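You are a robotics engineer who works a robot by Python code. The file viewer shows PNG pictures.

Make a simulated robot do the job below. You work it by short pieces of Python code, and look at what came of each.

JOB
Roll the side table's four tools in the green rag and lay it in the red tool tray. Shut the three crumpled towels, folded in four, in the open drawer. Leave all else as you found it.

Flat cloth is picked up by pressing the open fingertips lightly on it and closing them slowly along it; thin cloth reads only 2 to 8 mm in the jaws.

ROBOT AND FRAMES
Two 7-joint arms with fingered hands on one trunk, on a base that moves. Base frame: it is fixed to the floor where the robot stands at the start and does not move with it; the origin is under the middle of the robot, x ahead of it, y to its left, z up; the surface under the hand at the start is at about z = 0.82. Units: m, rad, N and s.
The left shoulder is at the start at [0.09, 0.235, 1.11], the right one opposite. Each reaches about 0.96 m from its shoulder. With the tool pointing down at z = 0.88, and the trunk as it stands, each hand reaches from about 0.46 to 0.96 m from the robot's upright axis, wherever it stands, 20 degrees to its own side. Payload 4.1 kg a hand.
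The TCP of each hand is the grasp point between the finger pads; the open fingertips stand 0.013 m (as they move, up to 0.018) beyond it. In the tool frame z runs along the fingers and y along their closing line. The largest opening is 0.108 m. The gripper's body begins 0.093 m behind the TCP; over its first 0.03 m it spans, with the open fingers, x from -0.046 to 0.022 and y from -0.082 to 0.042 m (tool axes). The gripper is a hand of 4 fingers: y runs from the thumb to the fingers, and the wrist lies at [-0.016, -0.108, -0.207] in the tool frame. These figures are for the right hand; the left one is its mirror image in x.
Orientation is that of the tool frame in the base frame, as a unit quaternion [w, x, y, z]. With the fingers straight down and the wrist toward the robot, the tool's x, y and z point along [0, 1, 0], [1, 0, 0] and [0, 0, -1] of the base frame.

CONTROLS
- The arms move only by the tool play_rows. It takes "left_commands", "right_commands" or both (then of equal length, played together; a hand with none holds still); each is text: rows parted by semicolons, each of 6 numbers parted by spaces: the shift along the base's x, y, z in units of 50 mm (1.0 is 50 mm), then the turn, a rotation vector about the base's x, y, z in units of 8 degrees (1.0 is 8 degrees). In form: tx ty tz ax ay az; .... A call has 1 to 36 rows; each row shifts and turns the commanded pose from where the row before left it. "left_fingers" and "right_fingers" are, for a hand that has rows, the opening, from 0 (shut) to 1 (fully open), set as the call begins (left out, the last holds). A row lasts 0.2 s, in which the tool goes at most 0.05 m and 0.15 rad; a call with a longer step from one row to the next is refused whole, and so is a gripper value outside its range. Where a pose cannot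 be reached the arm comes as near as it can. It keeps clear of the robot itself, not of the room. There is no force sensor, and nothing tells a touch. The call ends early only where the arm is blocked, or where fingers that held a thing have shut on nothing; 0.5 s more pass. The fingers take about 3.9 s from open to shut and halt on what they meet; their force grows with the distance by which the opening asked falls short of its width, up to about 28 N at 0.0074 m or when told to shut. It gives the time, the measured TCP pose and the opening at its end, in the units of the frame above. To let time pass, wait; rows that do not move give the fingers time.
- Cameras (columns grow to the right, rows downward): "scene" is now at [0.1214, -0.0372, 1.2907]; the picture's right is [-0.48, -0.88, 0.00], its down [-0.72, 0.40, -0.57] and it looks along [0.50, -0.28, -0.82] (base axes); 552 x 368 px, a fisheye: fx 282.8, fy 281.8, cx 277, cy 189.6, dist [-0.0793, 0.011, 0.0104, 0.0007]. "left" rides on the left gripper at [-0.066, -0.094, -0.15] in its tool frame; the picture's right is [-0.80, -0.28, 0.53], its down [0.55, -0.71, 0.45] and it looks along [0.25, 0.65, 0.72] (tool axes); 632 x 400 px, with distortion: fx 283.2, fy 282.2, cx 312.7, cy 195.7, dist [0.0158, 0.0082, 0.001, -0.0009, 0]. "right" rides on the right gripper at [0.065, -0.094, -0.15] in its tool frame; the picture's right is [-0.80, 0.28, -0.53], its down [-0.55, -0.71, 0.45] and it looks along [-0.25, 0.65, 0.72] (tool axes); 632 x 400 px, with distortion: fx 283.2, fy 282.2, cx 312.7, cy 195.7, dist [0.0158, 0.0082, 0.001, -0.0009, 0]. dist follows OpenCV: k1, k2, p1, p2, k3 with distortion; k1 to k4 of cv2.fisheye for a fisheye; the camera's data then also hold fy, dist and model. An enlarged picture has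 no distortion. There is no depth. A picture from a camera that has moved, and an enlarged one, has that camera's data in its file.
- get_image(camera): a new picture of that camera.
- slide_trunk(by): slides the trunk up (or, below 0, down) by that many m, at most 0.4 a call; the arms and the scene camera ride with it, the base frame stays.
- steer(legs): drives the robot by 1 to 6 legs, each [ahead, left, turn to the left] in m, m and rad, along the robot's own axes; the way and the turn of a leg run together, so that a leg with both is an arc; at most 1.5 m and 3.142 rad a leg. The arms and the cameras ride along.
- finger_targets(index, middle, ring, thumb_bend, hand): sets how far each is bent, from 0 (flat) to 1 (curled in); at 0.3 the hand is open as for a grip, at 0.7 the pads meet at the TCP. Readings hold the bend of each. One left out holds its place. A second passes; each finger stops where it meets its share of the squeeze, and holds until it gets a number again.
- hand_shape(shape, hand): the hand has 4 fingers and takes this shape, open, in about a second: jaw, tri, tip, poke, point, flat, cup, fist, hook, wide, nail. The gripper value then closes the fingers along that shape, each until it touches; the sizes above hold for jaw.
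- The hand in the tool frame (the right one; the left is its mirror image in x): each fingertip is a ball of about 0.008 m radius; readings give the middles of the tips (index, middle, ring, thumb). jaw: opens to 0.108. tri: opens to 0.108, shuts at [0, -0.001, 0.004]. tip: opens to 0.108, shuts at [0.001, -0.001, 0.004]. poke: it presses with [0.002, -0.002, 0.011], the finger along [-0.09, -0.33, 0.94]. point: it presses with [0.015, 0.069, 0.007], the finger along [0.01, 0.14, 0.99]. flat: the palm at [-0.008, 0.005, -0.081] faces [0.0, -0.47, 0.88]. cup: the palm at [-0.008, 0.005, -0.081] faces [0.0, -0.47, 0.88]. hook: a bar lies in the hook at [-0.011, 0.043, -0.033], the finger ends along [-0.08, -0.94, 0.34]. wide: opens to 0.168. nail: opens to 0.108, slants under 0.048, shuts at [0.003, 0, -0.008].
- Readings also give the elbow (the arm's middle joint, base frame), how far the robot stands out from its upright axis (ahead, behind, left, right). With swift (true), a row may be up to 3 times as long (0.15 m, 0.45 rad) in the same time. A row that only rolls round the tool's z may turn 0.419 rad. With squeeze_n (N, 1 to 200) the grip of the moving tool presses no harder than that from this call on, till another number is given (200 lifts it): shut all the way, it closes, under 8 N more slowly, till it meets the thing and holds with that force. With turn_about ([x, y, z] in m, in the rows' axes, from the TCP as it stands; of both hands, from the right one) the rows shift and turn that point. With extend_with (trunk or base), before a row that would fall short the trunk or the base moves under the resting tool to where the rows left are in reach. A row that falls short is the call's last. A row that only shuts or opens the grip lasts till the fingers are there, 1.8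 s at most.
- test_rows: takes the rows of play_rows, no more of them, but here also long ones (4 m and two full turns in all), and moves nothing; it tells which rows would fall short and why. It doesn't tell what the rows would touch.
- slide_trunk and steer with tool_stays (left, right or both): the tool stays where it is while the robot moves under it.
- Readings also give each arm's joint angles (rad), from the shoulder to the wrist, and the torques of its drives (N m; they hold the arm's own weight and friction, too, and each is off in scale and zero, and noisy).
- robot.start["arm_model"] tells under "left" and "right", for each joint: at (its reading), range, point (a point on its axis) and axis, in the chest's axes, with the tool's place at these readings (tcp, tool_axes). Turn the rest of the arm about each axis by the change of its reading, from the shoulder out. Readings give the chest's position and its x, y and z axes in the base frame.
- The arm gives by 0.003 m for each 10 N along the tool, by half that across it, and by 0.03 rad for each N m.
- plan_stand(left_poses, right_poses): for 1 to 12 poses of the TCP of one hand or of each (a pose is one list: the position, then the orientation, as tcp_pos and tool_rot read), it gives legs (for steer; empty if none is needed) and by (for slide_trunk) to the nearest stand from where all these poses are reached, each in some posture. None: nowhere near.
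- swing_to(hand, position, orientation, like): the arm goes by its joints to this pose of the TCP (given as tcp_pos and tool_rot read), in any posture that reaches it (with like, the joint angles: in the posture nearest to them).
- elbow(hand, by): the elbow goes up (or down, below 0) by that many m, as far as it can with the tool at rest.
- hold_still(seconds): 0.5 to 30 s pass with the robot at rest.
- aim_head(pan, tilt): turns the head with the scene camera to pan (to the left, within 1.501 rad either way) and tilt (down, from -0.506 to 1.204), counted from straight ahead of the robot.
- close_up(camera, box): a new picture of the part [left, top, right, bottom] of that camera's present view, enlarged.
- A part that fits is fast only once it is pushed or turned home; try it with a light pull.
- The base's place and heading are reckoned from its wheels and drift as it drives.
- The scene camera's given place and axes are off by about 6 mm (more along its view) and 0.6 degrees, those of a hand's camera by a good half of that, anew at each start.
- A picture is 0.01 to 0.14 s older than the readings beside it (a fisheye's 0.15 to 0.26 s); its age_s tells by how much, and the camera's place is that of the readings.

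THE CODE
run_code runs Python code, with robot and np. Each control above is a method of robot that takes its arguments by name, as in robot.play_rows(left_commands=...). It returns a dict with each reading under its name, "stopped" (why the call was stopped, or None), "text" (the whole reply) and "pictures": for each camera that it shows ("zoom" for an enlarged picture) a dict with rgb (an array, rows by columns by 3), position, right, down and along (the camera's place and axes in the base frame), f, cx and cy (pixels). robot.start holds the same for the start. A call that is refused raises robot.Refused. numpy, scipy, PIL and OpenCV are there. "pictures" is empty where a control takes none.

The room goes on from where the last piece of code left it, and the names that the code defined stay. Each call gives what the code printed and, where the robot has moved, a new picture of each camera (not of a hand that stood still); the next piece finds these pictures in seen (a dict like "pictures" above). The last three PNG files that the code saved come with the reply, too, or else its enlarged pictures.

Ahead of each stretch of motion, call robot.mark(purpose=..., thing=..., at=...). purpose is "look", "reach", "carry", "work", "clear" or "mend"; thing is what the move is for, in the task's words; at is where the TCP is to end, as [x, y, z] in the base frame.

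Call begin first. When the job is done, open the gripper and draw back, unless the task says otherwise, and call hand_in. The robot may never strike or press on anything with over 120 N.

Request:
begin()

```text
The code runs in /workdir/runs/start0.
time_s: 0.0
left_tcp_pos: [0.6145, 0.1452, 0.9912]
left_tool_rot: [0.0, 0.707, 0.707, 0.0]
left_finger_gap: 0.1075
left_shape: jaw
left_bend: [0.3, 0.3, 0.3, 0.3]
left_fingertips: [[-0.0089, 0.0612, 0.0043], [0.01, 0.0624, 0.0039], [0.0283, 0.0623, 0.0004], [0.0073, -0.061, 0.0021]]
left_joint angles: [1.197, 0.941, -0.867, 2.227, 0.977, -1.73, 1.361]
left_joint torques: [22.95, 6.83, 7.73, 2.25, -1.35, 0.19, 0.03]
left_elbow: [0.397, 0.4651, 1.078]
right_tcp_pos: [0.5939, -0.2741, 1.0215]
right_tool_rot: [-0.001, 0.707, 0.707, -0.001]
right_finger_gap: 0.1079
right_shape: jaw
right_bend: [0.3, 0.3, 0.3, 0.3]
right_fingertips: [[0.0088, 0.0615, 0.0046], [-0.0097, 0.0618, 0.0034], [-0.028, 0.0619, -0.0003], [-0.0072, -0.0613, 0.0018]]
right_joint angles: [1.075, 1.241, -0.527, 1.909, -1.93, 1.585, -2.353]
right_joint torques: [17.07, 10.47, 8.83, -0.97, 0.19, -0.68, 0.04]
right_elbow: [0.312, -0.549, 1.111]
trunk travel left (down, up): [-0.603, 0.337]
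robot x, y, heading: [-0.0027, 0.0005, -0.004]
stands out: [0.7, 0.29, 0.54, 0.63]
chest position: [0.0046, -0.0006, 1.0962]
chest axes: [[1.0, 0.0, -0.0042], [0.0, 1.0, 0.0006], [0.0042, -0.0006, 1.0]]
head pan, tilt: [-0.506, 0.96]
at 0 s; pictures: scene, right, left
```

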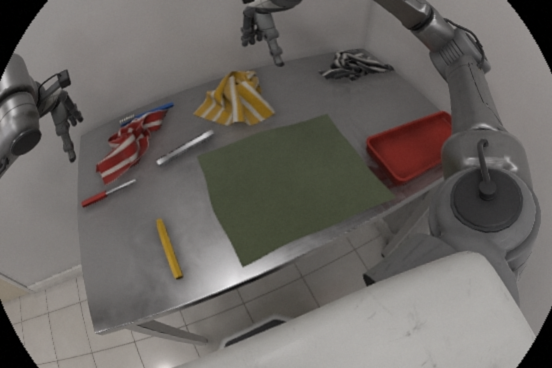

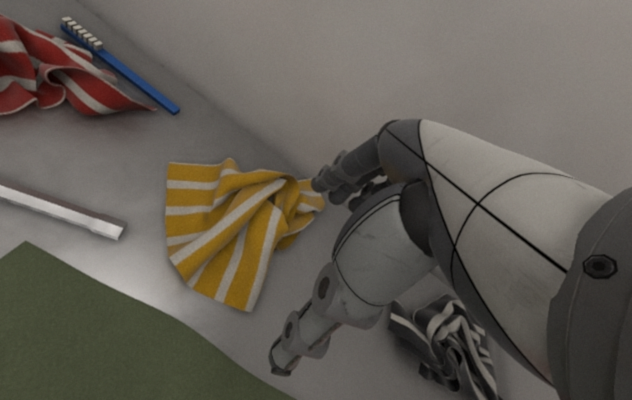

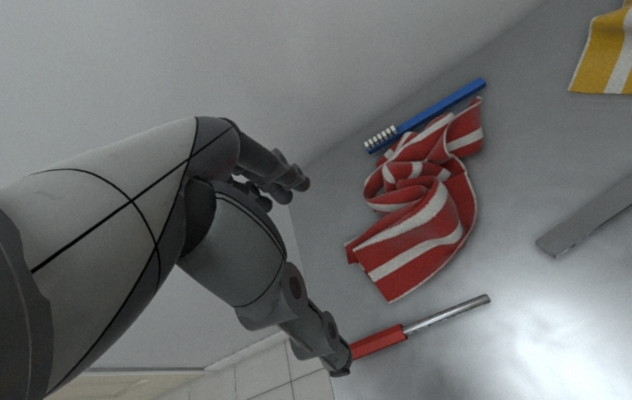

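```python
import numpy as np, cv2, json
from PIL import Image
print(robot.start.keys())
for k,v in robot.start['pictures'].items():
    print(k,{a:(b if a!='rgb' else b.shape) for a,b in v.items()})
print(robot.start['arm_model'])
print([m for m in dir(robot) if not m.startswith('_')])
r=robot.close_up(camera='scene',box=[60,30,300,190])
print(r['text'])
z1=r['pictures']['zoom']
print({a:(b if a!='rgb' else b.shape) for a,b in z1.items()})
r=robot.close_up(camera='scene',box=[260,20,500,180]);z2=r['pictures']['zoom']
r=robot.close_up(camera='scene',box=[60,160,360,360]);z3=r['pictures']['zoom']
```

```text
dict_keys(['stopped', 'text', 'time_s', 'left_tcp_pos', 'left_tool_rot', 'left_finger_gap', 'left_shape', 'left_bend', 'left_fingertips', 'left_joint angles', 'left_joint torques', 'left_elbow', 'right_tcp_pos', 'right_tool_rot', 'right_finger_gap', 'right_shape', 'right_bend', 'right_fingertips', 'right_joint angles', 'right_joint torques', 'right_elbow', 'trunk travel left (down, up)', 'robot x, y, heading', 'stands out', 'chest position', 'chest axes', 'head pan, tilt', 'pictures', 'arm_model'])
scene {'position': array([ 0.1214, -0.0372,  1.2907]), 'right': array([-0.4841, -0.875 ,  0.0015]), 'down': array([-0.7195,  0.3971, -0.5698]), 'along': array([ 0.498 , -0.2769, -0.8218]), 'f': 282.8, 'cx': 277.0, 'cy': 189.6, 'fy': 281.8, 'dist': array([-0.0793,  0.011 ,  0.0104,  0.0007]), 'model': 'fisheye', 'age_s': 0.171, 'rgb': (368, 552, 3)}
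right {'position': array([ 0.5   , -0.2092,  1.1725]), 'right': array([ 0.2832, -0.7987,  0.5309]), 'down': array([-0.7047, -0.5488, -0.4497]), 'along': array([ 0.6506, -0.2468, -0.7182]), 'f': 283.2, 'cx': 312.7, 'cy': 195.7, 'fy': 282.2, 'dist': array([ 0.0158,  0.0082,  0.001 , -0.0009,  0.    ]), 'model': 'radial', 'age_s': 0.039, 'rgb': (400, 632, 3)}
left {'position': array([0.5203, 0.0795, 1.1429]), 'right': array([-0.2816, -0.7967, -0.5347]), 'down': array([-0.7054,  0.5496, -0.4475]), 'along': array([ 0.6504,  0.2512, -0.7169]), 'f': 283.2, 'cx': 312.7, 'cy': 195.7, 'fy': 282.2, 'dist': array([ 0.0158,  0.0082,  0.001 , -0.0009,  0.    ]), 'model': 'radial', 'age_s': 0.031, 'rgb': (400, 632, 3)}
{'left': {'at': [1.19677, 0.94108, -0.86725, 2.22721, 0.97808, -1.72892, 1.36136], 'range': [[-1.15192, 2.96706], [-0.40143, 2.56563], [-2.56563, 2.56563], [0.03491, 2.51327], [-2.86234, 2.86234], [-2.00713, 2.00713], [-3.00197, 3.00197]], 'point': [[0.0654, 0.1663, 0.0005], [0.0856, 0.2358, 0.0137], [0.1714, 0.3114, 0.0022], [0.3923, 0.4652, -0.0172], [0.4307, 0.3659, 0.0114], [0.4964, 0.1626, 0.1063], [0.5298, 0.1626, 0.0626]], 'axis': [[0.0012, -0.9555, -0.295], [0.3616, -0.2746, 0.891], [-0.7465, -0.6578, 0.1003], [0.0855, -0.2443, -0.9659], [-0.0671, 0.9659, -0.2502], [-0.7767, -0.208, -0.5945], [-0.6079, 0.0004, 0.794]], 'slides': [False, False, False, False, False, False, False], 'tcp': [0.6062, 0.1463, -0.0998], 'tool_axes': [[0.0001, 1.0, -0.0004], [1.0, -0.0001, 0.0076], [0.0076, -0.0004, -1.0]]}, 'right': {'at': [1.07477, 1.24128, -0.52726, 1.90991, -1.92946, 1.58528, -2.35305], 'range': [[-1.15192, 2.96706], [-0.40143, 2.56563], [-2.56563, 2.56563], [0.03491, 2.51327], [-2.86234, 2.86234], [-2.00713, 2.00713], [-3.00197, 3.00197]], 'point': [[0.0654, -0.165,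 0.0007], [0.0845, -0.2352, 0.0117], [0.144, -0.3334, 0.0087], [0.307, -0.5484, 0.0161], [0.3887, -0.4942, 0.0665], [0.4757, -0.289, 0.137], [0.5091, -0.289, 0.0933]], 'axis': [[-0.0012, -0.9552, 0.2961], [-0.4725, -0.2604, -0.842], [0.5179, -0.8551, -0.0262], [-0.3786, -0.2565, 0.8893], [0.5512, 0.7094, 0.4393], [-0.5633, 0.7047, -0.4313], [0.6075, -0.0005, -0.7943]], 'slides': [False, False, False, False, False, False, False], 'tcp': [0.5854, -0.2729, -0.0692], 'tool_axes': [[0.0002, 1.0, -0.0005], [1.0, -0.0002, 0.0072], [0.0072, -0.0005, -1.0]]}}
['Refused', 'start']
1.41 times; it has an f, cx and cy of its own
{'position': array([ 0.1214, -0.0372,  1.2907]), 'right': array([-0.4841, -0.875 ,  0.0015]), 'down': array([-0.7195,  0.3971, -0.5698]), 'along': array([ 0.498 , -0.2769, -0.8218]), 'f': 399.5, 'cx': 514.1, 'cy': 465.3, 'age_s': 0.171, 'rgb': (552, 552, 3)}
at 0 s; pictures: 002_zoom.png, 003_zoom.png, 004_zoom.png
```

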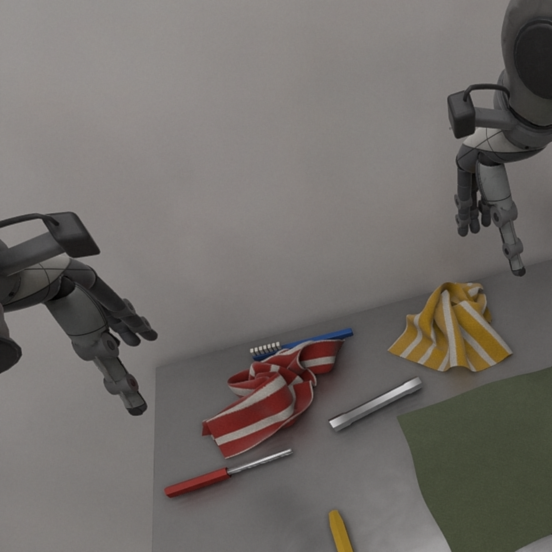

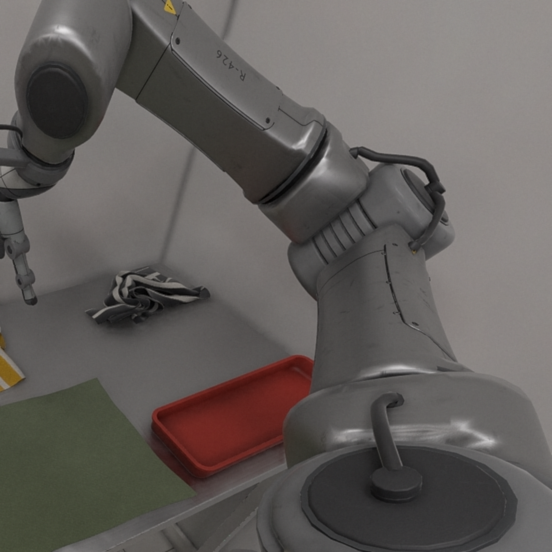

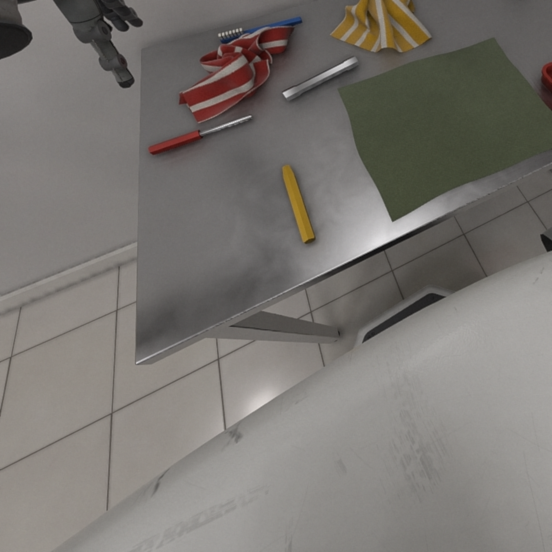

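```python
import os
from scipy.spatial.transform import Rotation as R
def ray(cam,u,v):
    fx=cam['f'];fy=cam.get('fy',fx)
    K=np.array([[fx,0,cam['cx']],[0,fy,cam['cy']],[0,0,1.]])
    p=np.array([[[u,v]]],float)
    m=cam.get('model')
    if m=='fisheye':
        x=(u-cam['cx'])/fx;y=(v-cam['cy'])/fy
        td=np.hypot(x,y);k=cam['dist'];t=td
        for i in range(30):
            g=t*(1+k[0]*t**2+k[1]*t**4+k[2]*t**6+k[3]*t**8)-td
            dg=1+3*k[0]*t**2+5*k[1]*t**4+7*k[2]*t**6+9*k[3]*t**8
            t-=g/dg
        s=np.sin(t)/max(td,1e-9)
        d=np.array([x*s,y*s,np.cos(t)])
    elif m=='radial':
        q=cv2.undistortPoints(p,K,np.array(cam['dist']))[0,0];d=np.array([q[0],q[1],1])
    else:
        d=np.array([(u-cam['cx'])/fx,(v-cam['cy'])/fy,1])
    d=d[0]*np.array(cam['right'])+d[1]*np.array(cam['down'])+d[2]*np.array(cam['along'])
    return np.array(cam['position']),d/np.linalg.norm(d)
def hit(cam,u,v,z=0.82):
    o,d=ray(cam,u,v);return o+d*(z-o[2])/d[2]
def proj(cam,P):
    P=np.atleast_2d(np.array(P,float))-cam['position']
    X=P@cam['right'];Y=P@cam['down'];Z=P@cam['along']
    fx=cam['f'];fy=cam.get('fy',fx);m=cam.get('model')
    if m=='fisheye':
        r=np.hypot(X,Y);t=np.arctan2(r,Z);k=cam['dist']
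        td=t*(1+k[0]*t**2+k[1]*t**4+k[2]*t**6+k[3]*t**8)
        x=X/np.maximum(r,1e-9)*td;y=Y/np.maximum(r,1e-9)*td
        bad=t>1.45
    else:
        Zs=np.where(Z>1e-3,Z,1e-3);x=X/Zs;y=Y/Zs;bad=Z<=1e-3
        if m=='radial':
            k=cam['dist'];r2=x*x+y*y;s=1+k[0]*r2+k[1]*r2*r2
            x,y=x*s+2*k[2]*x*y+k[3]*(r2+2*x*x), y*s+k[2]*(r2+2*y*y)+2*k[3]*x*y
    uv=np.stack([x*fx+cam['cx'],y*fy+cam['cy']],1)
    uv[bad]=-1e4
    return uv
def tri(obs):
    A=np.zeros((3,3));b=np.zeros(3);rs=[]
    for cam,u,v in obs:
        o,d=ray(cam,u,v);M=np.eye(3)-np.outer(d,d);A+=M;b+=M@o;rs.append((o,M))
    p=np.linalg.solve(A,b)
    return p,[round(float(np.linalg.norm(M@(p-o))),4) for o,M in rs]
def ortho(cam,x0,x1,y0,y1,z=0.82,res=0.001,grid=0.05,name=None):
    # top view: up = +x, left = +y
    xs=np.arange(x1,x0,-res);ys=np.arange(y1,y0,-res)
    Y,X=np.meshgrid(ys,xs)
    P=np.stack([X.ravel(),Y.ravel(),np.full(X.size,z)],1)
    uv=proj(cam,P).astype(np.float32)
    im=cv2.remap(np.ascontiguousarray(cam['rgb']),uv[:,0].reshape(X.shape),uv[:,1].reshape(X.shape),cv2.INTER_CUBIC)
    raw=im.copy()
    if grid:
        ov=im.copy()
        for x in np.arange(np.ceil(x0/grid-1e-6)*grid,x1,grid):
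            r=int(round((x1-x)/res));cv2.line(ov,(0,r),(im.shape[1],r),(0,255,255),1)
        for y in np.arange(np.ceil(y0/grid-1e-6)*grid,y1,grid):
            c=int(round((y1-y)/res));cv2.line(ov,(c,0),(c,im.shape[0]),(0,255,255),1)
        im=cv2.addWeighted(im,0.8,ov,0.2,0)
        for x in np.arange(np.ceil(x0/grid-1e-6)*grid,x1,grid):
            r=int(round((x1-x)/res));cv2.putText(im,'%.2f'%x,(2,r-2),0,0.38,(255,255,0),1)
        for y in np.arange(np.ceil(y0/grid-1e-6)*grid,y1,grid):
            c=int(round((y1-y)/res));cv2.putText(im,'%.2f'%y,(c-14,11),0,0.38,(255,255,0),1)
    if name: Image.fromarray(im).save(name)
    return raw
S0=robot.start['pictures']
ortho(S0['scene'],0.15,1.0,-0.85,0.35,name='o1.png')
print(tri([(S0['right'],178,111),(S0['left'],484,82)]))
print(tri([(S0['right'],167,162),(S0['left'],568,91)]))
robot.mark(purpose='look',thing='open drawer')
r=robot.aim_head(pan=1.2,tilt=0.5)
HL=r['pictures']['scene']
```

```text
(array([ 0.80355323, -0.0862926 ,  0.82418792]), [0.0001, 0.0001])
(array([ 0.72309256, -0.12404684,  0.82250015]), [0.0022, 0.0022])
Traceback (most recent call last):
  File "code2", line 76, in <module>
    HL=r['pictures']['scene']
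       ~~~~~~~~~~~~~^^^^^^^^^
KeyError: 'scene'
at 2 s; pictures: scene, o1.png
```

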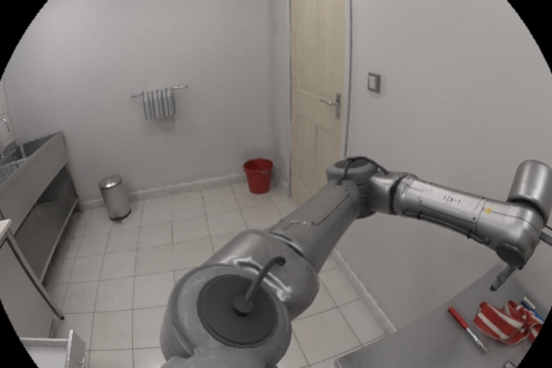

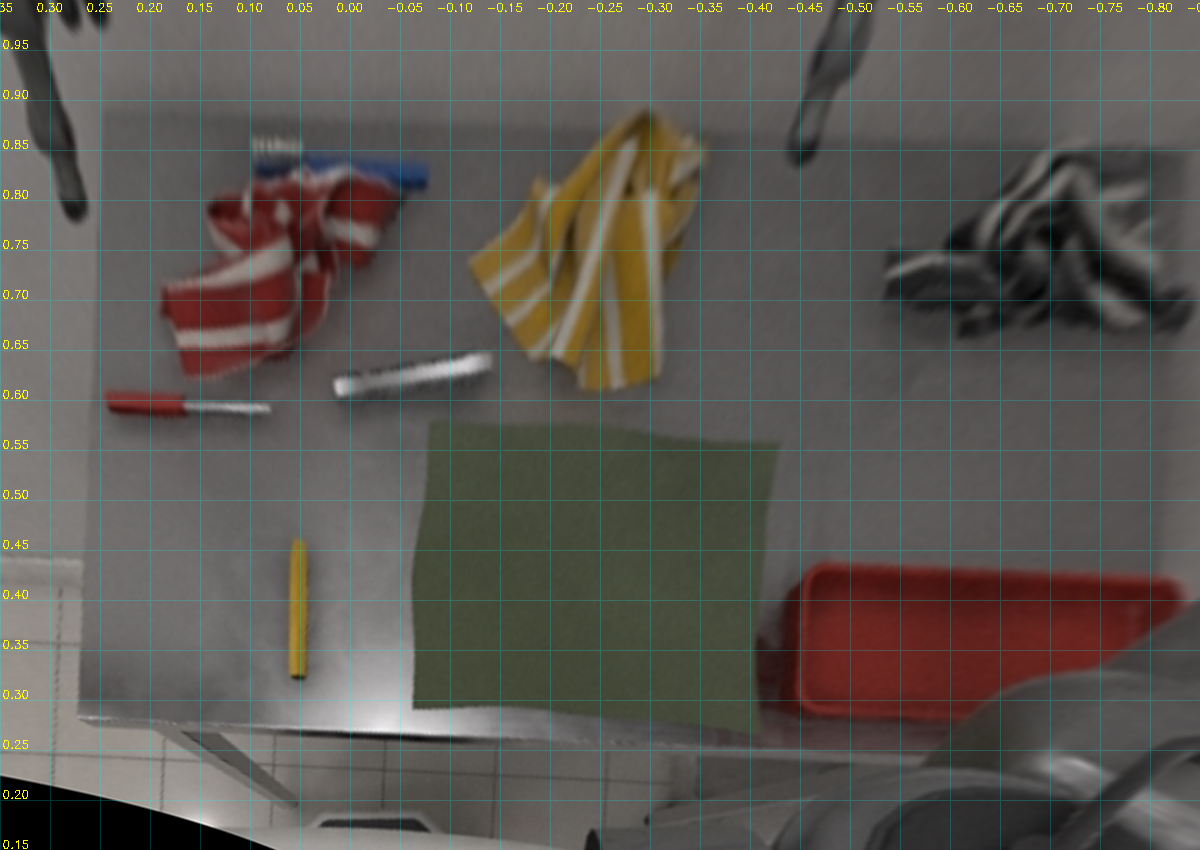

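```python
HL=seen['scene']
r=robot.aim_head(pan=1.5,tilt=0.8)
print(r['text'])
HL2=robot.get_image(camera='scene')['pictures']['scene']
print({a:(b if a!='rgb' else b.shape) for a,b in HL2.items()})
Image.fromarray(HL2['rgb']).resize((1104,736),Image.LANCZOS).save('a.png')
```

```text
time_s: 3.3
left_tcp_pos: [0.6147, 0.1452, 0.9913]
left_tool_rot: [-0.001, 0.707, 0.707, 0.0]
left_finger_gap: 0.1075
left_shape: jaw
left_bend: [0.3, 0.3, 0.3, 0.3]
left_fingertips: [[-0.0089, 0.0612, 0.0043], [0.01, 0.0624, 0.0039], [0.0283, 0.0623, 0.0004], [0.0073, -0.061, 0.0021]]
left_joint angles: [1.197, 0.941, -0.867, 2.225, 0.979, -1.73, 1.36]
left_joint torques: [22.84, 6.63, 7.73, 2.33, -1.35, 0.16, 0.02]
left_elbow: [0.397, 0.464, 1.078]
right_tcp_pos: [0.5942, -0.2741, 1.0214]
right_tool_rot: [-0.001, 0.707, 0.707, 0.0]
right_finger_gap: 0.1079
right_shape: jaw
right_bend: [0.3, 0.3, 0.3, 0.3]
right_fingertips: [[0.0088, 0.0615, 0.0046], [-0.0097, 0.0618, 0.0034], [-0.028, 0.0619, -0.0003], [-0.0072, -0.0613, 0.0018]]
right_joint angles: [1.075, 1.241, -0.527, 1.908, -1.929, 1.585, -2.354]
right_joint torques: [16.84, 10.85, 8.61, -0.61, 0.19, -0.69, 0.11]
right_elbow: [0.312, -0.549, 1.111]
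trunk travel left (down, up): [-0.603, 0.337]
robot x, y, heading: [-0.0027, 0.0005, -0.004]
stands out: [0.7, 0.29, 0.54, 0.63]
chest position: [0.0045, -0.0006, 1.0962]
chest axes: [[1.0, 0.0, -0.0041], [0.0, 1.0, 0.0005], [0.0041, -0.0005, 1.0]]
head pan, tilt: [1.497, 0.799]
{'position': array([0.0616, 0.0839, 1.304 ]), 'right': array([ 0.9973, -0.0733, -0.0042]), 'down': array([-0.0555, -0.7149, -0.697 ]), 'along': array([ 0.0481,  0.6954, -0.717 ]), 'f': 282.8, 'cx': 277.0, 'cy': 189.6, 'fy': 281.8, 'dist': array([-0.0793,  0.011 ,  0.0104,  0.0007]), 'model': 'fisheye', 'age_s': 0.17, 'rgb': (368, 552, 3)}
at 3 s; pictures: scene, a.png
```

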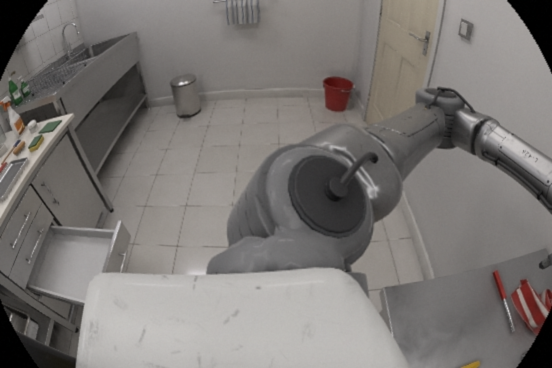

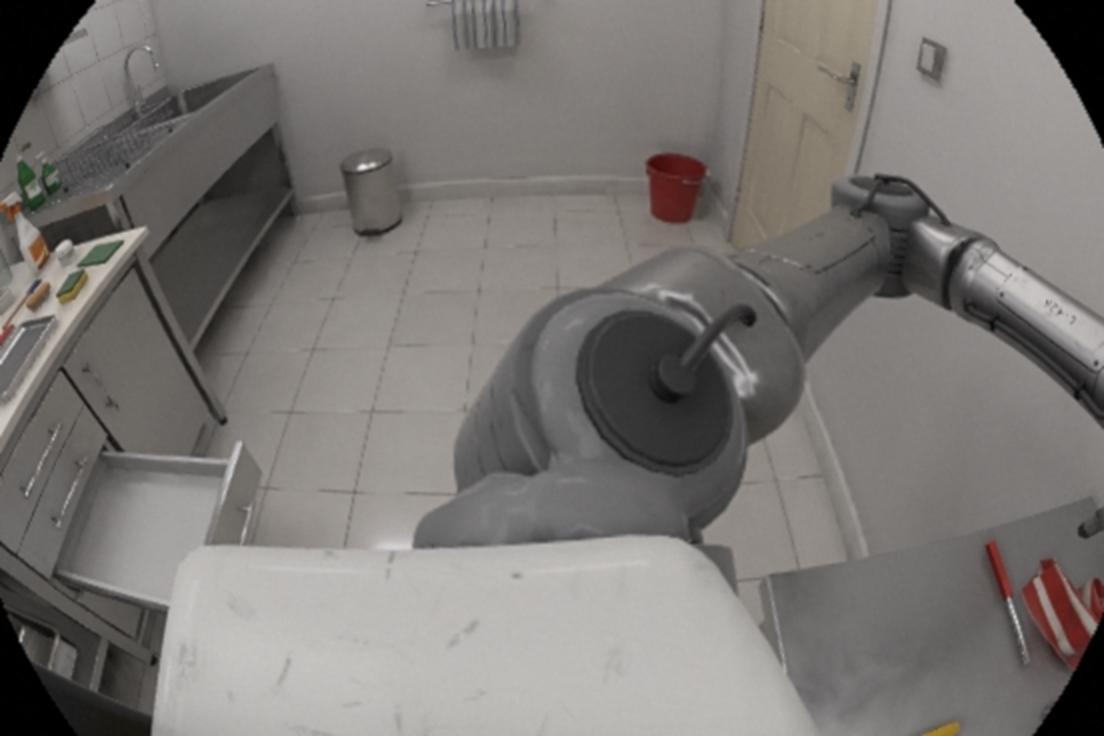

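```python
zd=robot.close_up(camera='scene',box=[15,200,145,330])['pictures']['zoom']
zd2=robot.close_up(camera='scene',box=[0,90,130,220])['pictures']['zoom']
for zz in (0.0,0.45,0.5,0.55,0.6):
    print(zz,[np.round(hit(HL2,u/2,v/2,zz),3)[:2].tolist() for u,v in [(103,452),(56,575),(232,460),(240,441),(222,420),(155,665)]])
ortho(HL2,-1.6,1.0,-0.3,2.4,z=0,res=0.003,grid=0.2,name='o1.png')
```

```text
0.0 [[-1.614, 1.091], [-1.628, 0.541], [-0.923, 1.063], [-0.914, 1.142], [-1.027, 1.239], [-1.04, 0.324]]
0.45 [[-1.036, 0.744], [-1.045, 0.383], [-0.583, 0.725], [-0.577, 0.777], [-0.651, 0.84], [-0.66, 0.241]]
0.5 [[-0.972, 0.705], [-0.98, 0.366], [-0.545, 0.687], [-0.54, 0.737], [-0.609, 0.796], [-0.618, 0.232]]
0.55 [[-0.907, 0.666], [-0.915, 0.348], [-0.508, 0.65], [-0.502, 0.696], [-0.568, 0.752], [-0.576, 0.223]]
0.6 [[-0.843, 0.628], [-0.851, 0.331], [-0.47, 0.612], [-0.465, 0.655], [-0.526, 0.707], [-0.533, 0.213]]
at 3 s; pictures: o1.png
```

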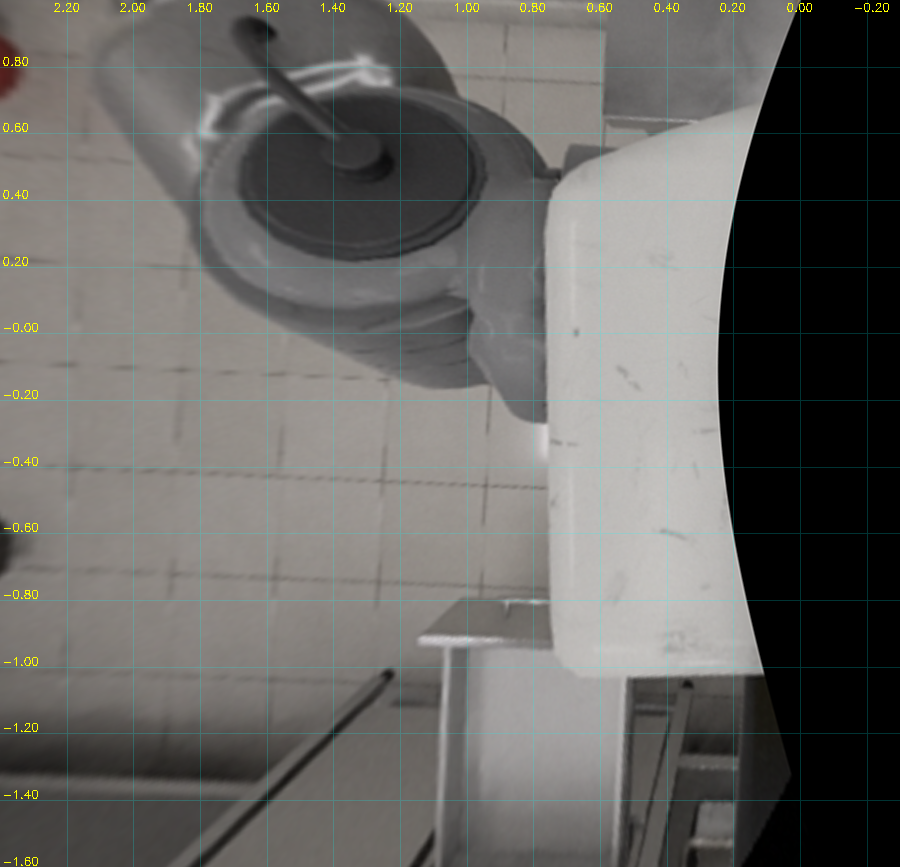

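```python
import time
Image.fromarray(zd['rgb']).save('a.png')
robot.mark(purpose='look',thing='side table with tools and rag')
r=robot.aim_head(pan=-0.35,tilt=0.9)
def zoom_at(camera,P,half,cam=None):
    cam=cam or robot.get_image(camera=camera)['pictures'][camera]
    u,v=proj(cam,P)[0];H,W=cam['rgb'].shape[:2]
    u=min(max(u,half),W-half);v=min(max(v,half),H-half)
    return robot.close_up(camera=camera,box=[int(u-half),int(v-half),int(u+half),int(v+half)])['pictures']['zoom']
def mosaic(x0,x1,y0,y1,z=0.82,res=0.001,tile=0.25,camera='scene',name=None,grid=0.05):
    cam=robot.get_image(camera=camera)['pictures'][camera]
    nx=max(1,int(np.ceil((x1-x0)/tile)));ny=max(1,int(np.ceil((y1-y0)/tile)))
    xs=np.arange(x1,x0,-res);ys=np.arange(y1,y0,-res)
    Y,X=np.meshgrid(ys,xs)
    out=ortho(cam,x0,x1,y0,y1,z,res,0)
    H,W=cam['rgb'].shape[:2]
    ri=np.linspace(0,len(xs),nx+1).astype(int);ci=np.linspace(0,len(ys),ny+1).astype(int)
    for i in range(nx):
        for j in range(ny):
            sl=(slice(ri[i],ri[i+1]),slice(ci[j],ci[j+1]))
            P=np.stack([X[sl].ravel(),Y[sl].ravel(),np.full(X[sl].size,z)],1)
            uv=proj(cam,P[::7]);lo=np.maximum(uv.min(0)-3,0);hi=np.minimum(uv.max(0)+3,[W,H])
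            if (hi-lo).min()<8: continue
            try: zc=robot.close_up(camera=camera,box=[int(lo[0]),int(lo[1]),int(hi[0]),int(hi[1])])['pictures']['zoom']
            except robot.Refused as e: print(e);continue
            q=proj(zc,P).astype(np.float32);sh=X[sl].shape
            t=cv2.remap(np.ascontiguousarray(zc['rgb']),q[:,0].reshape(sh),q[:,1].reshape(sh),cv2.INTER_LINEAR)
            h,w=zc['rgb'].shape[:2]
            ok=((q[:,0]>0)&(q[:,0]<w-1)&(q[:,1]>0)&(q[:,1]<h-1)).reshape(sh)
            out[sl][ok]=t[ok]
    if name: drawgrid(out,x0,x1,y0,y1,res,grid,name)
    return out
def drawgrid(raw,x0,x1,y0,y1,res,grid,name,gain=1.35):
    im=np.clip(raw.astype(float)*gain,0,255).astype(np.uint8);ov=im.copy()
    xg=np.arange(np.ceil(x0/grid-1e-6)*grid,x1,grid);yg=np.arange(np.ceil(y0/grid-1e-6)*grid,y1,grid)
    for x in xg:
        r=int(round((x1-x)/res));cv2.line(ov,(0,r),(im.shape[1],r),(0,255,255),1)
    for y in yg:
        c=int(round((y1-y)/res));cv2.line(ov,(c,0),(c,im.shape[0]),(0,255,255),1)
    im=cv2.addWeighted(im,0.82,ov,0.18,0)
    for x in xg:
        r=int(round((x1-x)/res));cv2.putText(im,'%.2f'%x,(2,r-2),0,0.38,(255,255,0),1)
    for y in yg:
        c=int(round((y1-y)/res));cv2.putText(im,'%.2f'%y,(c-14,11),0,0.38,(255,255,0),1)
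    Image.fromarray(im).save(name)
t=time.time()
M0=mosaic(0.22,0.92,-0.88,0.30,name='o1.png')
print(time.time()-t)
S1=robot.get_image(camera='scene')['pictures']['scene']
```

```text
20.10432243347168
at 6 s; pictures: scene, a.png, o1.png
```

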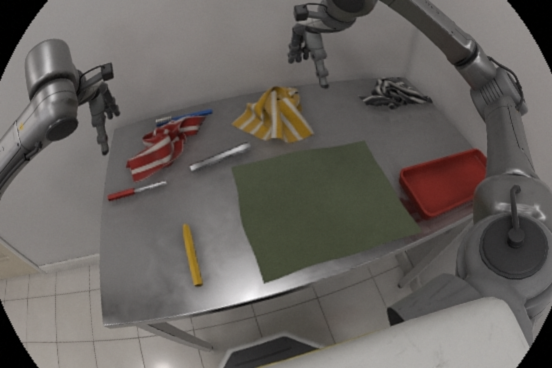

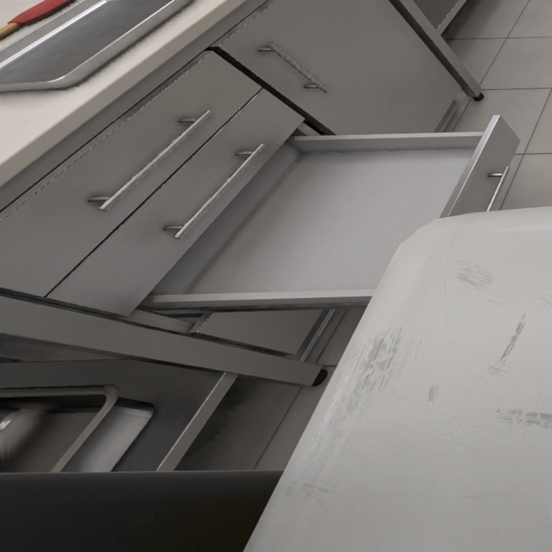

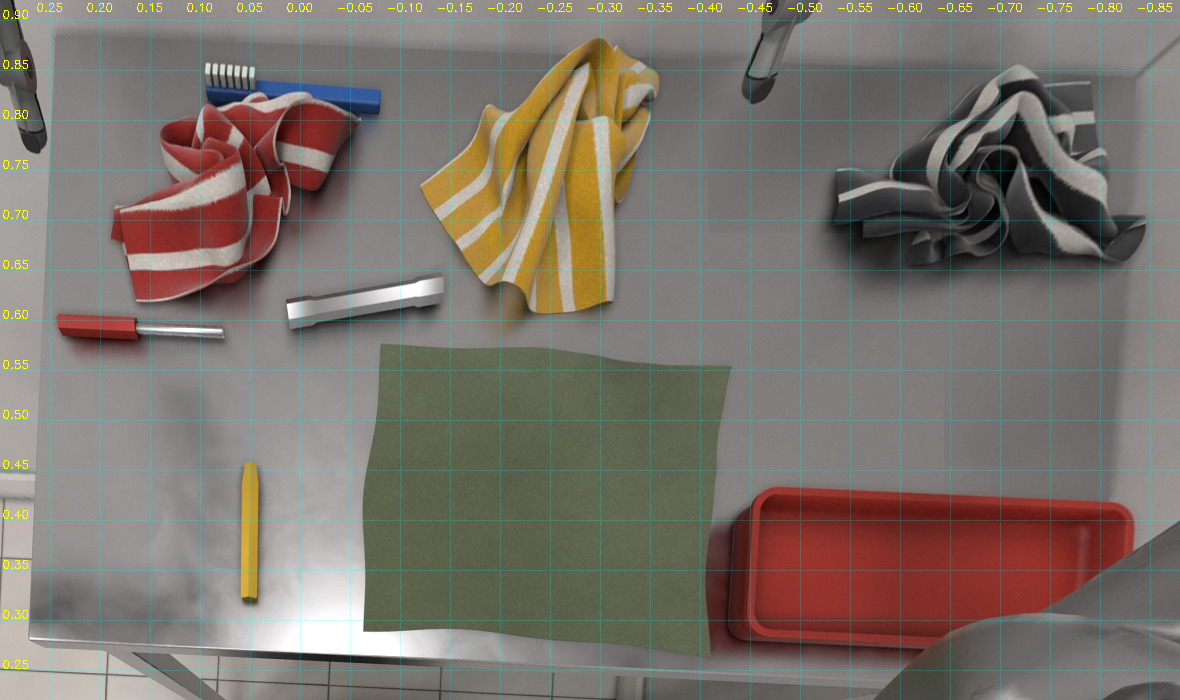

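```python
def save(im,name,gain=1.3):
    if isinstance(im,dict): im=im['rgb']
    if isinstance(im,list): 
        ims=[i['rgb'] if isinstance(i,dict) else i for i in im];h=max(i.shape[0] for i in ims)
        im=np.hstack([np.pad(i,((0,h-i.shape[0]),(0,0),(0,0))) for i in ims])
    Image.fromarray(np.clip(im.astype(float)*gain,0,255).astype(np.uint8)).save(name)
L0=robot.get_image(camera='left')['pictures']['left'];R0=robot.get_image(camera='right')['pictures']['right']
za=zoom_at('scene',[0.6,0.15,0.82],40,S1);zb=zoom_at('scene',[0.62,-0.06,0.82],40,S1)
zc=zoom_at('scene',[0.39,0.05,0.82],45,S1);ze=zoom_at('scene',[0.8,0.02,0.82],40,S1)
save([za,zb],'a.png');save([zc,ze],'b.png')
zl=zoom_at('left',[0.8,0.0,0.82],90,L0);zr=zoom_at('right',[0.8,0.0,0.82],90,R0)
save([zl,zr],'c.png')
print([z['rgb'].shape for z in (za,zl)])
```

```text
[(552, 552, 3), (396, 632, 3)]
at 6 s; pictures: a.png, b.png, c.png
```

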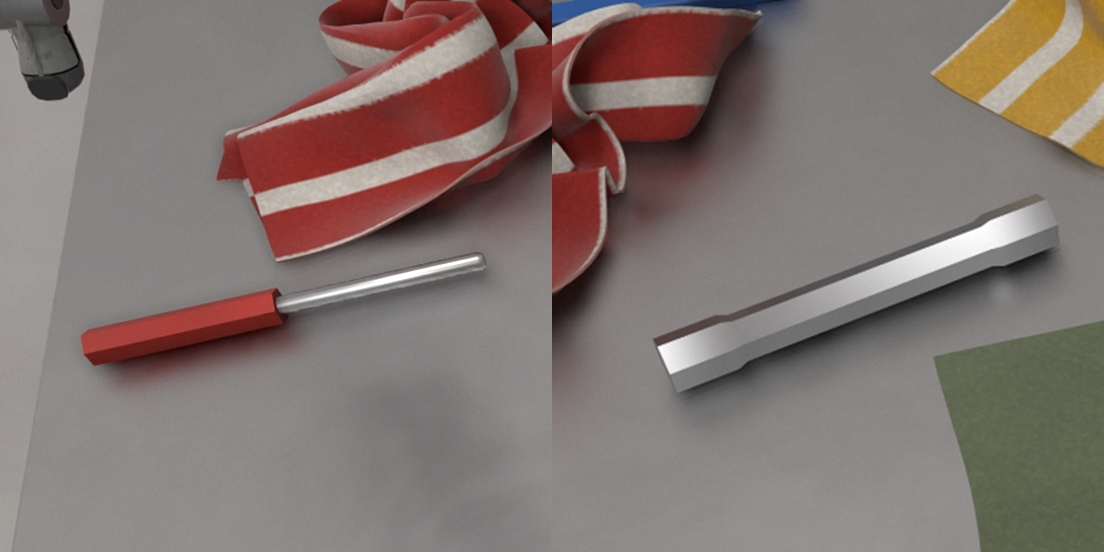

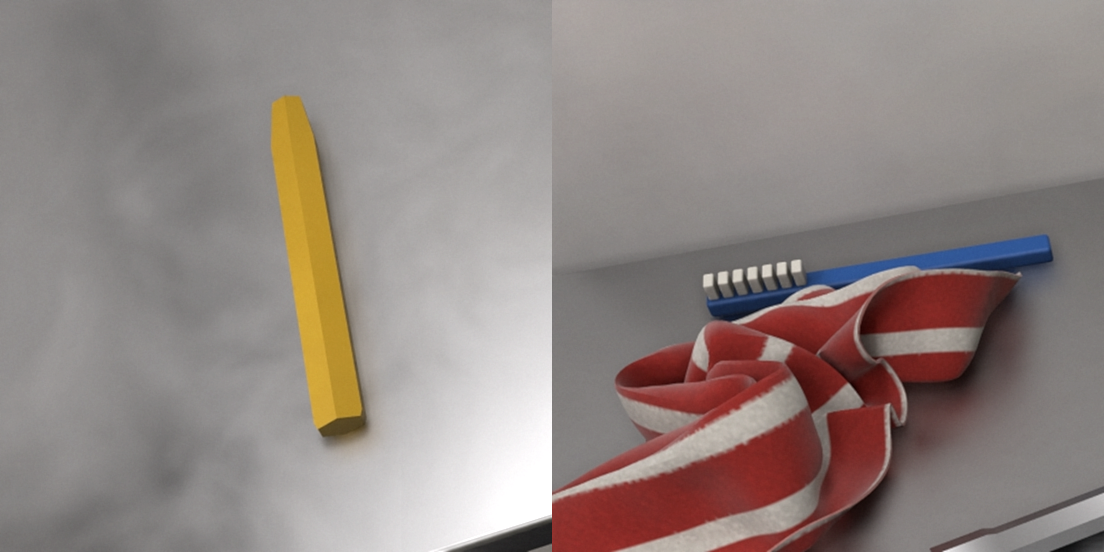

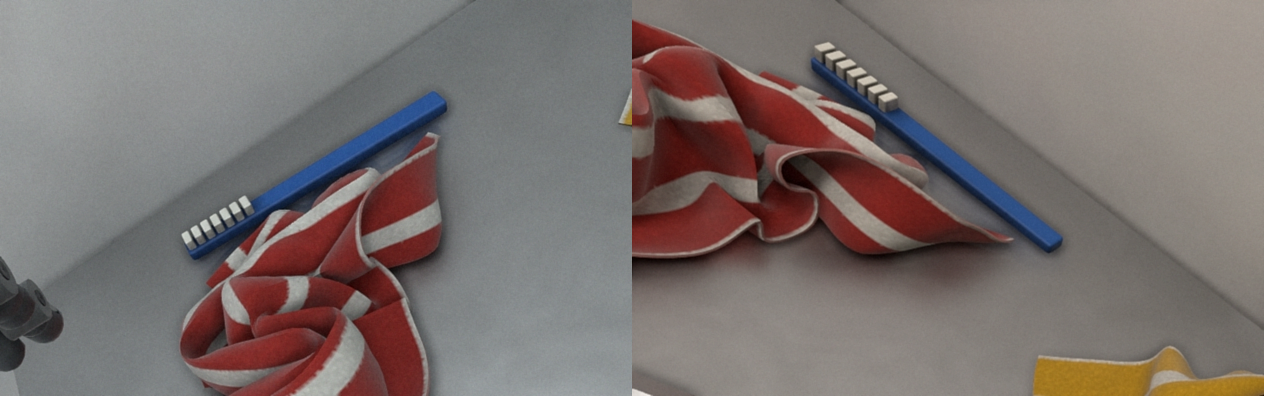

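```python
def patch(camera,P,cam,half=None,size=200,span=0.03):
    # metric patch round P, looking along the camera ray, from an enlarged picture
    P=np.array(P,float)
    half=half or (46 if camera=='scene' else 34)
    z=zoom_at(camera,P,half,cam)
    u,v=proj(z,P)[0];d=np.dot(P-z['position'],z['along']);s=span*z['f']/d/size
    Mx=np.array([[s,0,u-s*size/2],[0,s,v-s*size/2]])
    im=cv2.warpAffine(np.ascontiguousarray(z['rgb']),Mx,(size,size),flags=cv2.INTER_CUBIC|cv2.WARP_INVERSE_MAP)
    c=dict(z);c['f']=z['f']/s;c['cx']=(z['cx']-Mx[0,2])/s;c['cy']=(z['cy']-Mx[1,2])/s;c['rgb']=im
    return c
feat={'ragFL':[0.576,-0.08,0.822],'yelL':[0.73,-0.122,0.822],'yelN':[0.618,-0.312,0.822],'redtip':[0.77,-0.052,0.84],'redN':[0.62,0.163,0.822],'ragFR':[0.555,-0.43,0.822]}
PT={}
rows=[]
for cn,cam in (('scene',S1),('left',L0),('right',R0)):
    row=[]
    for k,P in feat.items():
        uv=proj(cam,P)[0];H,W=cam['rgb'].shape[:2]
        if 0<uv[0]<W and 0<uv[1]<H:
            c=patch(cn,P,cam,span=0.05);PT[cn,k]=c;row.append(c['rgb'])
        else: row.append(np.zeros((200,200,3),np.uint8))
    rows.append(np.hstack(row))
save(np.vstack(rows),'a.png')
```

```text
at 6 s; pictures: a.png
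```

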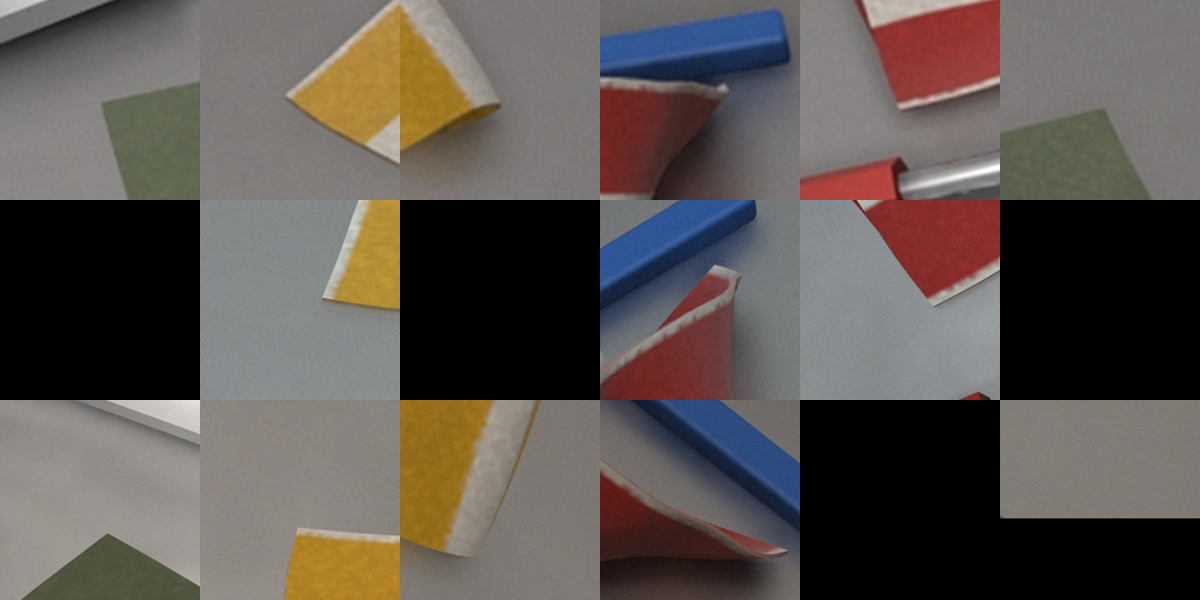

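```python
obs={'ragFL':{'scene':(102,102),'right':(107,134)},'yelL':{'scene':(86,96),'left':(122,98),'right':(97,128)},'redN':{'scene':(98,110),'left':(134,106)}}
for k,o in obs.items():
    print(k,tri([(PT[c,k],*uv) for c,uv in o.items()]))
    for c,uv in o.items(): print('   ',c,np.round(hit(PT[c,k],*uv,0.822),4))
print(tri([(PT[c,'yelL'],*obs['yelL'][c]) for c in ('left','right')]))
# fingertips as seen by the cameras
st=robot.hold_still.__doc__ if False else None
ST=r
def Rq(q): return R.from_quat([q[1],q[2],q[3],q[0]])
def tips(s,h): return np.array(s[h+'_tcp_pos'])+Rq(s[h+'_tool_rot']).apply(np.array(s[h+'_fingertips']))
rows=[]
for cn,cam,hs in (('scene',S1,('left','right')),('left',L0,('left',)),('right',R0,('right',))):
    for h in hs:
        T=tips(ST,h);row=[]
        for idx in (0,3):
            c=patch(cn,T[idx],cam,span=0.06,size=250,half=(46 if cn=='scene' else 60));im=c['rgb'].copy()
            for t in T:
                u,v=proj(c,t)[0];rr=0.008*c['f']/np.dot(t-c['position'],c['along'])
                cv2.circle(im,(int(u),int(v)),int(rr),(0,255,0),1)
            row.append(im)
        rows.append(np.vstack(row))
save(np.hstack(rows),'a.png',1.6)
```

```text
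ragFL (array([ 0.57225479, -0.08326627,  0.82156743]), [0.004, 0.004])
    scene [ 0.5752 -0.0803  0.822 ]
    right [ 0.5699 -0.0871  0.822 ]
yelL (array([ 0.72485666, -0.1224145 ,  0.82460247]), [0.0051, 0.0007, 0.005])
    scene [ 0.7327 -0.1191  0.822 ]
    left [ 0.7271 -0.1249  0.822 ]
    right [ 0.7226 -0.1261  0.822 ]
redN (array([0.61343792, 0.15855993, 0.82537076]), [0.0036, 0.0036])
    scene [0.6167 0.1636 0.822 ]
    left [0.615  0.1558 0.822 ]
(array([ 0.72598167, -0.12539359,  0.82021927]), [0.0019, 0.0019])
at 6 s; pictures: a.png
```

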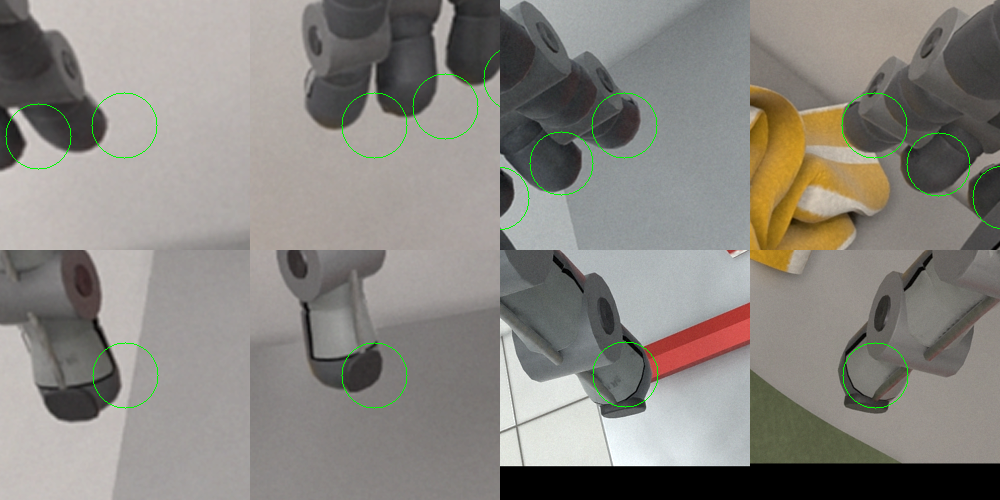

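```python
from scipy.optimize import least_squares
CAL={'scene':np.zeros(6),'left':np.zeros(6),'right':np.zeros(6)}
def corr(cam,p):
    c=dict(cam);A=np.stack([cam['right'],cam['down'],cam['along']],1)
    U,_,Vt=np.linalg.svd(A);A=U@Vt
    B=A@R.from_rotvec(p[3:]).as_matrix()
    c['right'],c['down'],c['along']=B[:,0],B[:,1],B[:,2];c['position']=np.array(cam['position'])+A@p[:3]
    return c
KN=[]  # (camname, cam, uv, point, sigma)
for cn,cam,h,idx,uvs in (('scene',S1,'left',0,{0:(76,121),1:(-5,140)}),('scene',S1,'left',3,{3:(77,135)}),('scene',S1,'right',0,{0:(87,98),1:(157,85)}),('scene',S1,'right',3,{3:(97,110)}),
    ('left',L0,'left',0,{0:(110,118),1:(52,162)}),('left',L0,'left',3,{3:(120,126)}),('right',R0,'right',0,{0:(122,120),1:(186,162)}),('right',R0,'right',3,{3:(124,125)})):
    T=tips(ST,h);c=patch(cn,T[idx],cam,span=0.06,size=250,half=(46 if cn=='scene' else 60))
    for j,uv in uvs.items(): KN.append((cn,c,uv,T[j],0.0015))
FREE=[(k,[(c,PT[c,k],uv) for c,uv in o.items()],0.822 if k!='redN' else None) for k,o in obs.items()]
def perp(cam,uv,P):
    o,d=ray(cam,*uv);e=P-o;return e-d*(e@d)
def fit():
    def res(x):
        cal={'scene':x[:6],'left':x[6:12],'right':x[12:18]};out=[]
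        for n,s in (('scene',1),('left',0.55),('right',0.55)):
            out+=list(cal[n][:3]/(np.array([0.003,0.003,0.006])*s))+list(cal[n][3:]/(0.007*s))
        for cn,c,uv,P,sg in KN: out+=list(perp(corr(c,cal[cn]),uv,P)/sg)
        for i,(k,ob,z) in enumerate(FREE):
            P=x[19+3*i:22+3*i]
            for cn,c,uv in ob: out+=list(perp(corr(c,cal[cn]),uv,P)/0.0007)
            if z: out.append((P[2]-x[18]-0.0015)/0.001)
        out.append((x[18]-ZT[0])/ZT[1])
        return np.array(out)
    x0=np.concatenate([np.zeros(18),[0.82]]+[tri([(c,*uv) for cn,c,uv in ob])[0] for k,ob,z in FREE])
    s=least_squares(res,x0,x_scale=0.003);x=s.x
    CAL.update(scene=x[:6],left=x[6:12],right=x[12:18])
    print('cost',s.cost,'table',x[18]);print(np.round(x[:18].reshape(3,6),4));print(np.round(x[19:].reshape(-1,3),4))
ZT=(0.82,0.005)
fit()
def pic(camera): return corr(robot.get_image(camera=camera)['pictures'][camera],CAL[camera])
def zoom_at(camera,P,half,cam=None):
    cam=cam or pic(camera)
    u,v=proj(cam,P)[0];H,W=cam['rgb'].shape[:2]
    u=min(max(u,half),W-half);v=min(max(v,half),H-half)
    return corr(robot.close_up(camera=camera,box=[int(u-half),int(v-half),int(u+half),int(v+half)])['pictures']['zoom'],CAL[camera])
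def mosaic(x0,x1,y0,y1,z=0.82,res=0.001,tile=0.25,camera='scene',name=None,grid=0.05):
    cam=pic(camera)
    nx=max(1,int(np.ceil((x1-x0)/tile-1e-6)));ny=max(1,int(np.ceil((y1-y0)/tile-1e-6)))
    xs=np.arange(x1,x0,-res);ys=np.arange(y1,y0,-res)
    Y,X=np.meshgrid(ys,xs)
    out=ortho(cam,x0,x1,y0,y1,z,res,0)
    H,W=cam['rgb'].shape[:2]
    ri=np.linspace(0,len(xs),nx+1).astype(int);ci=np.linspace(0,len(ys),ny+1).astype(int)
    for i in range(nx):
        for j in range(ny):
            sl=(slice(ri[i],ri[i+1]),slice(ci[j],ci[j+1]))
            P=np.stack([X[sl].ravel(),Y[sl].ravel(),np.full(X[sl].size,z)],1)
            uv=proj(cam,P[::7]);uv=uv[uv[:,0]>-9000]
            if len(uv)==0: continue
            lo=np.maximum(uv.min(0)-6,0);hi=np.minimum(uv.max(0)+6,[W,H])
            if (hi-lo).min()<8: continue
            try: zc=corr(robot.close_up(camera=camera,box=[int(lo[0]),int(lo[1]),int(hi[0]),int(hi[1])])['pictures']['zoom'],CAL[camera])
            except robot.Refused as e: print(e);continue
            q=proj(zc,P).astype(np.float32);sh=X[sl].shape
            t=cv2.remap(np.ascontiguousarray(zc['rgb']),q[:,0].reshape(sh),q[:,1].reshape(sh),cv2.INTER_LINEAR)
            h,w=zc['rgb'].shape[:2]
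            ok=((q[:,0]>0)&(q[:,0]<w-1)&(q[:,1]>0)&(q[:,1]<h-1)).reshape(sh)
            out[sl][ok]=t[ok]
    if name: drawgrid(out,x0,x1,y0,y1,res,grid,name)
    return out
m=mosaic(0.28,0.90,-0.2,0.3,z=0.83,res=0.0007,name='a.png',grid=0.02)
m=mosaic(0.66,0.90,-0.16,0.2,z=0.829,res=0.0005,camera='left',name='b.png',grid=0.02)
```

```text
cost 7.4320480297460785 table 0.8196437195639319
[[ 0.0029 -0.0015  0.0036 -0.0065  0.0054  0.0103]
 [ 0.0014  0.0005 -0.0002 -0.0004  0.0033  0.0012]
 [ 0.0004  0.0003  0.0003  0.0006  0.0015  0.0022]]
[[ 0.5711 -0.087   0.8209]
 [ 0.7246 -0.1266  0.8213]
 [ 0.6125  0.1536  0.8242]]
at 6 s; pictures: a.png, b.png
```

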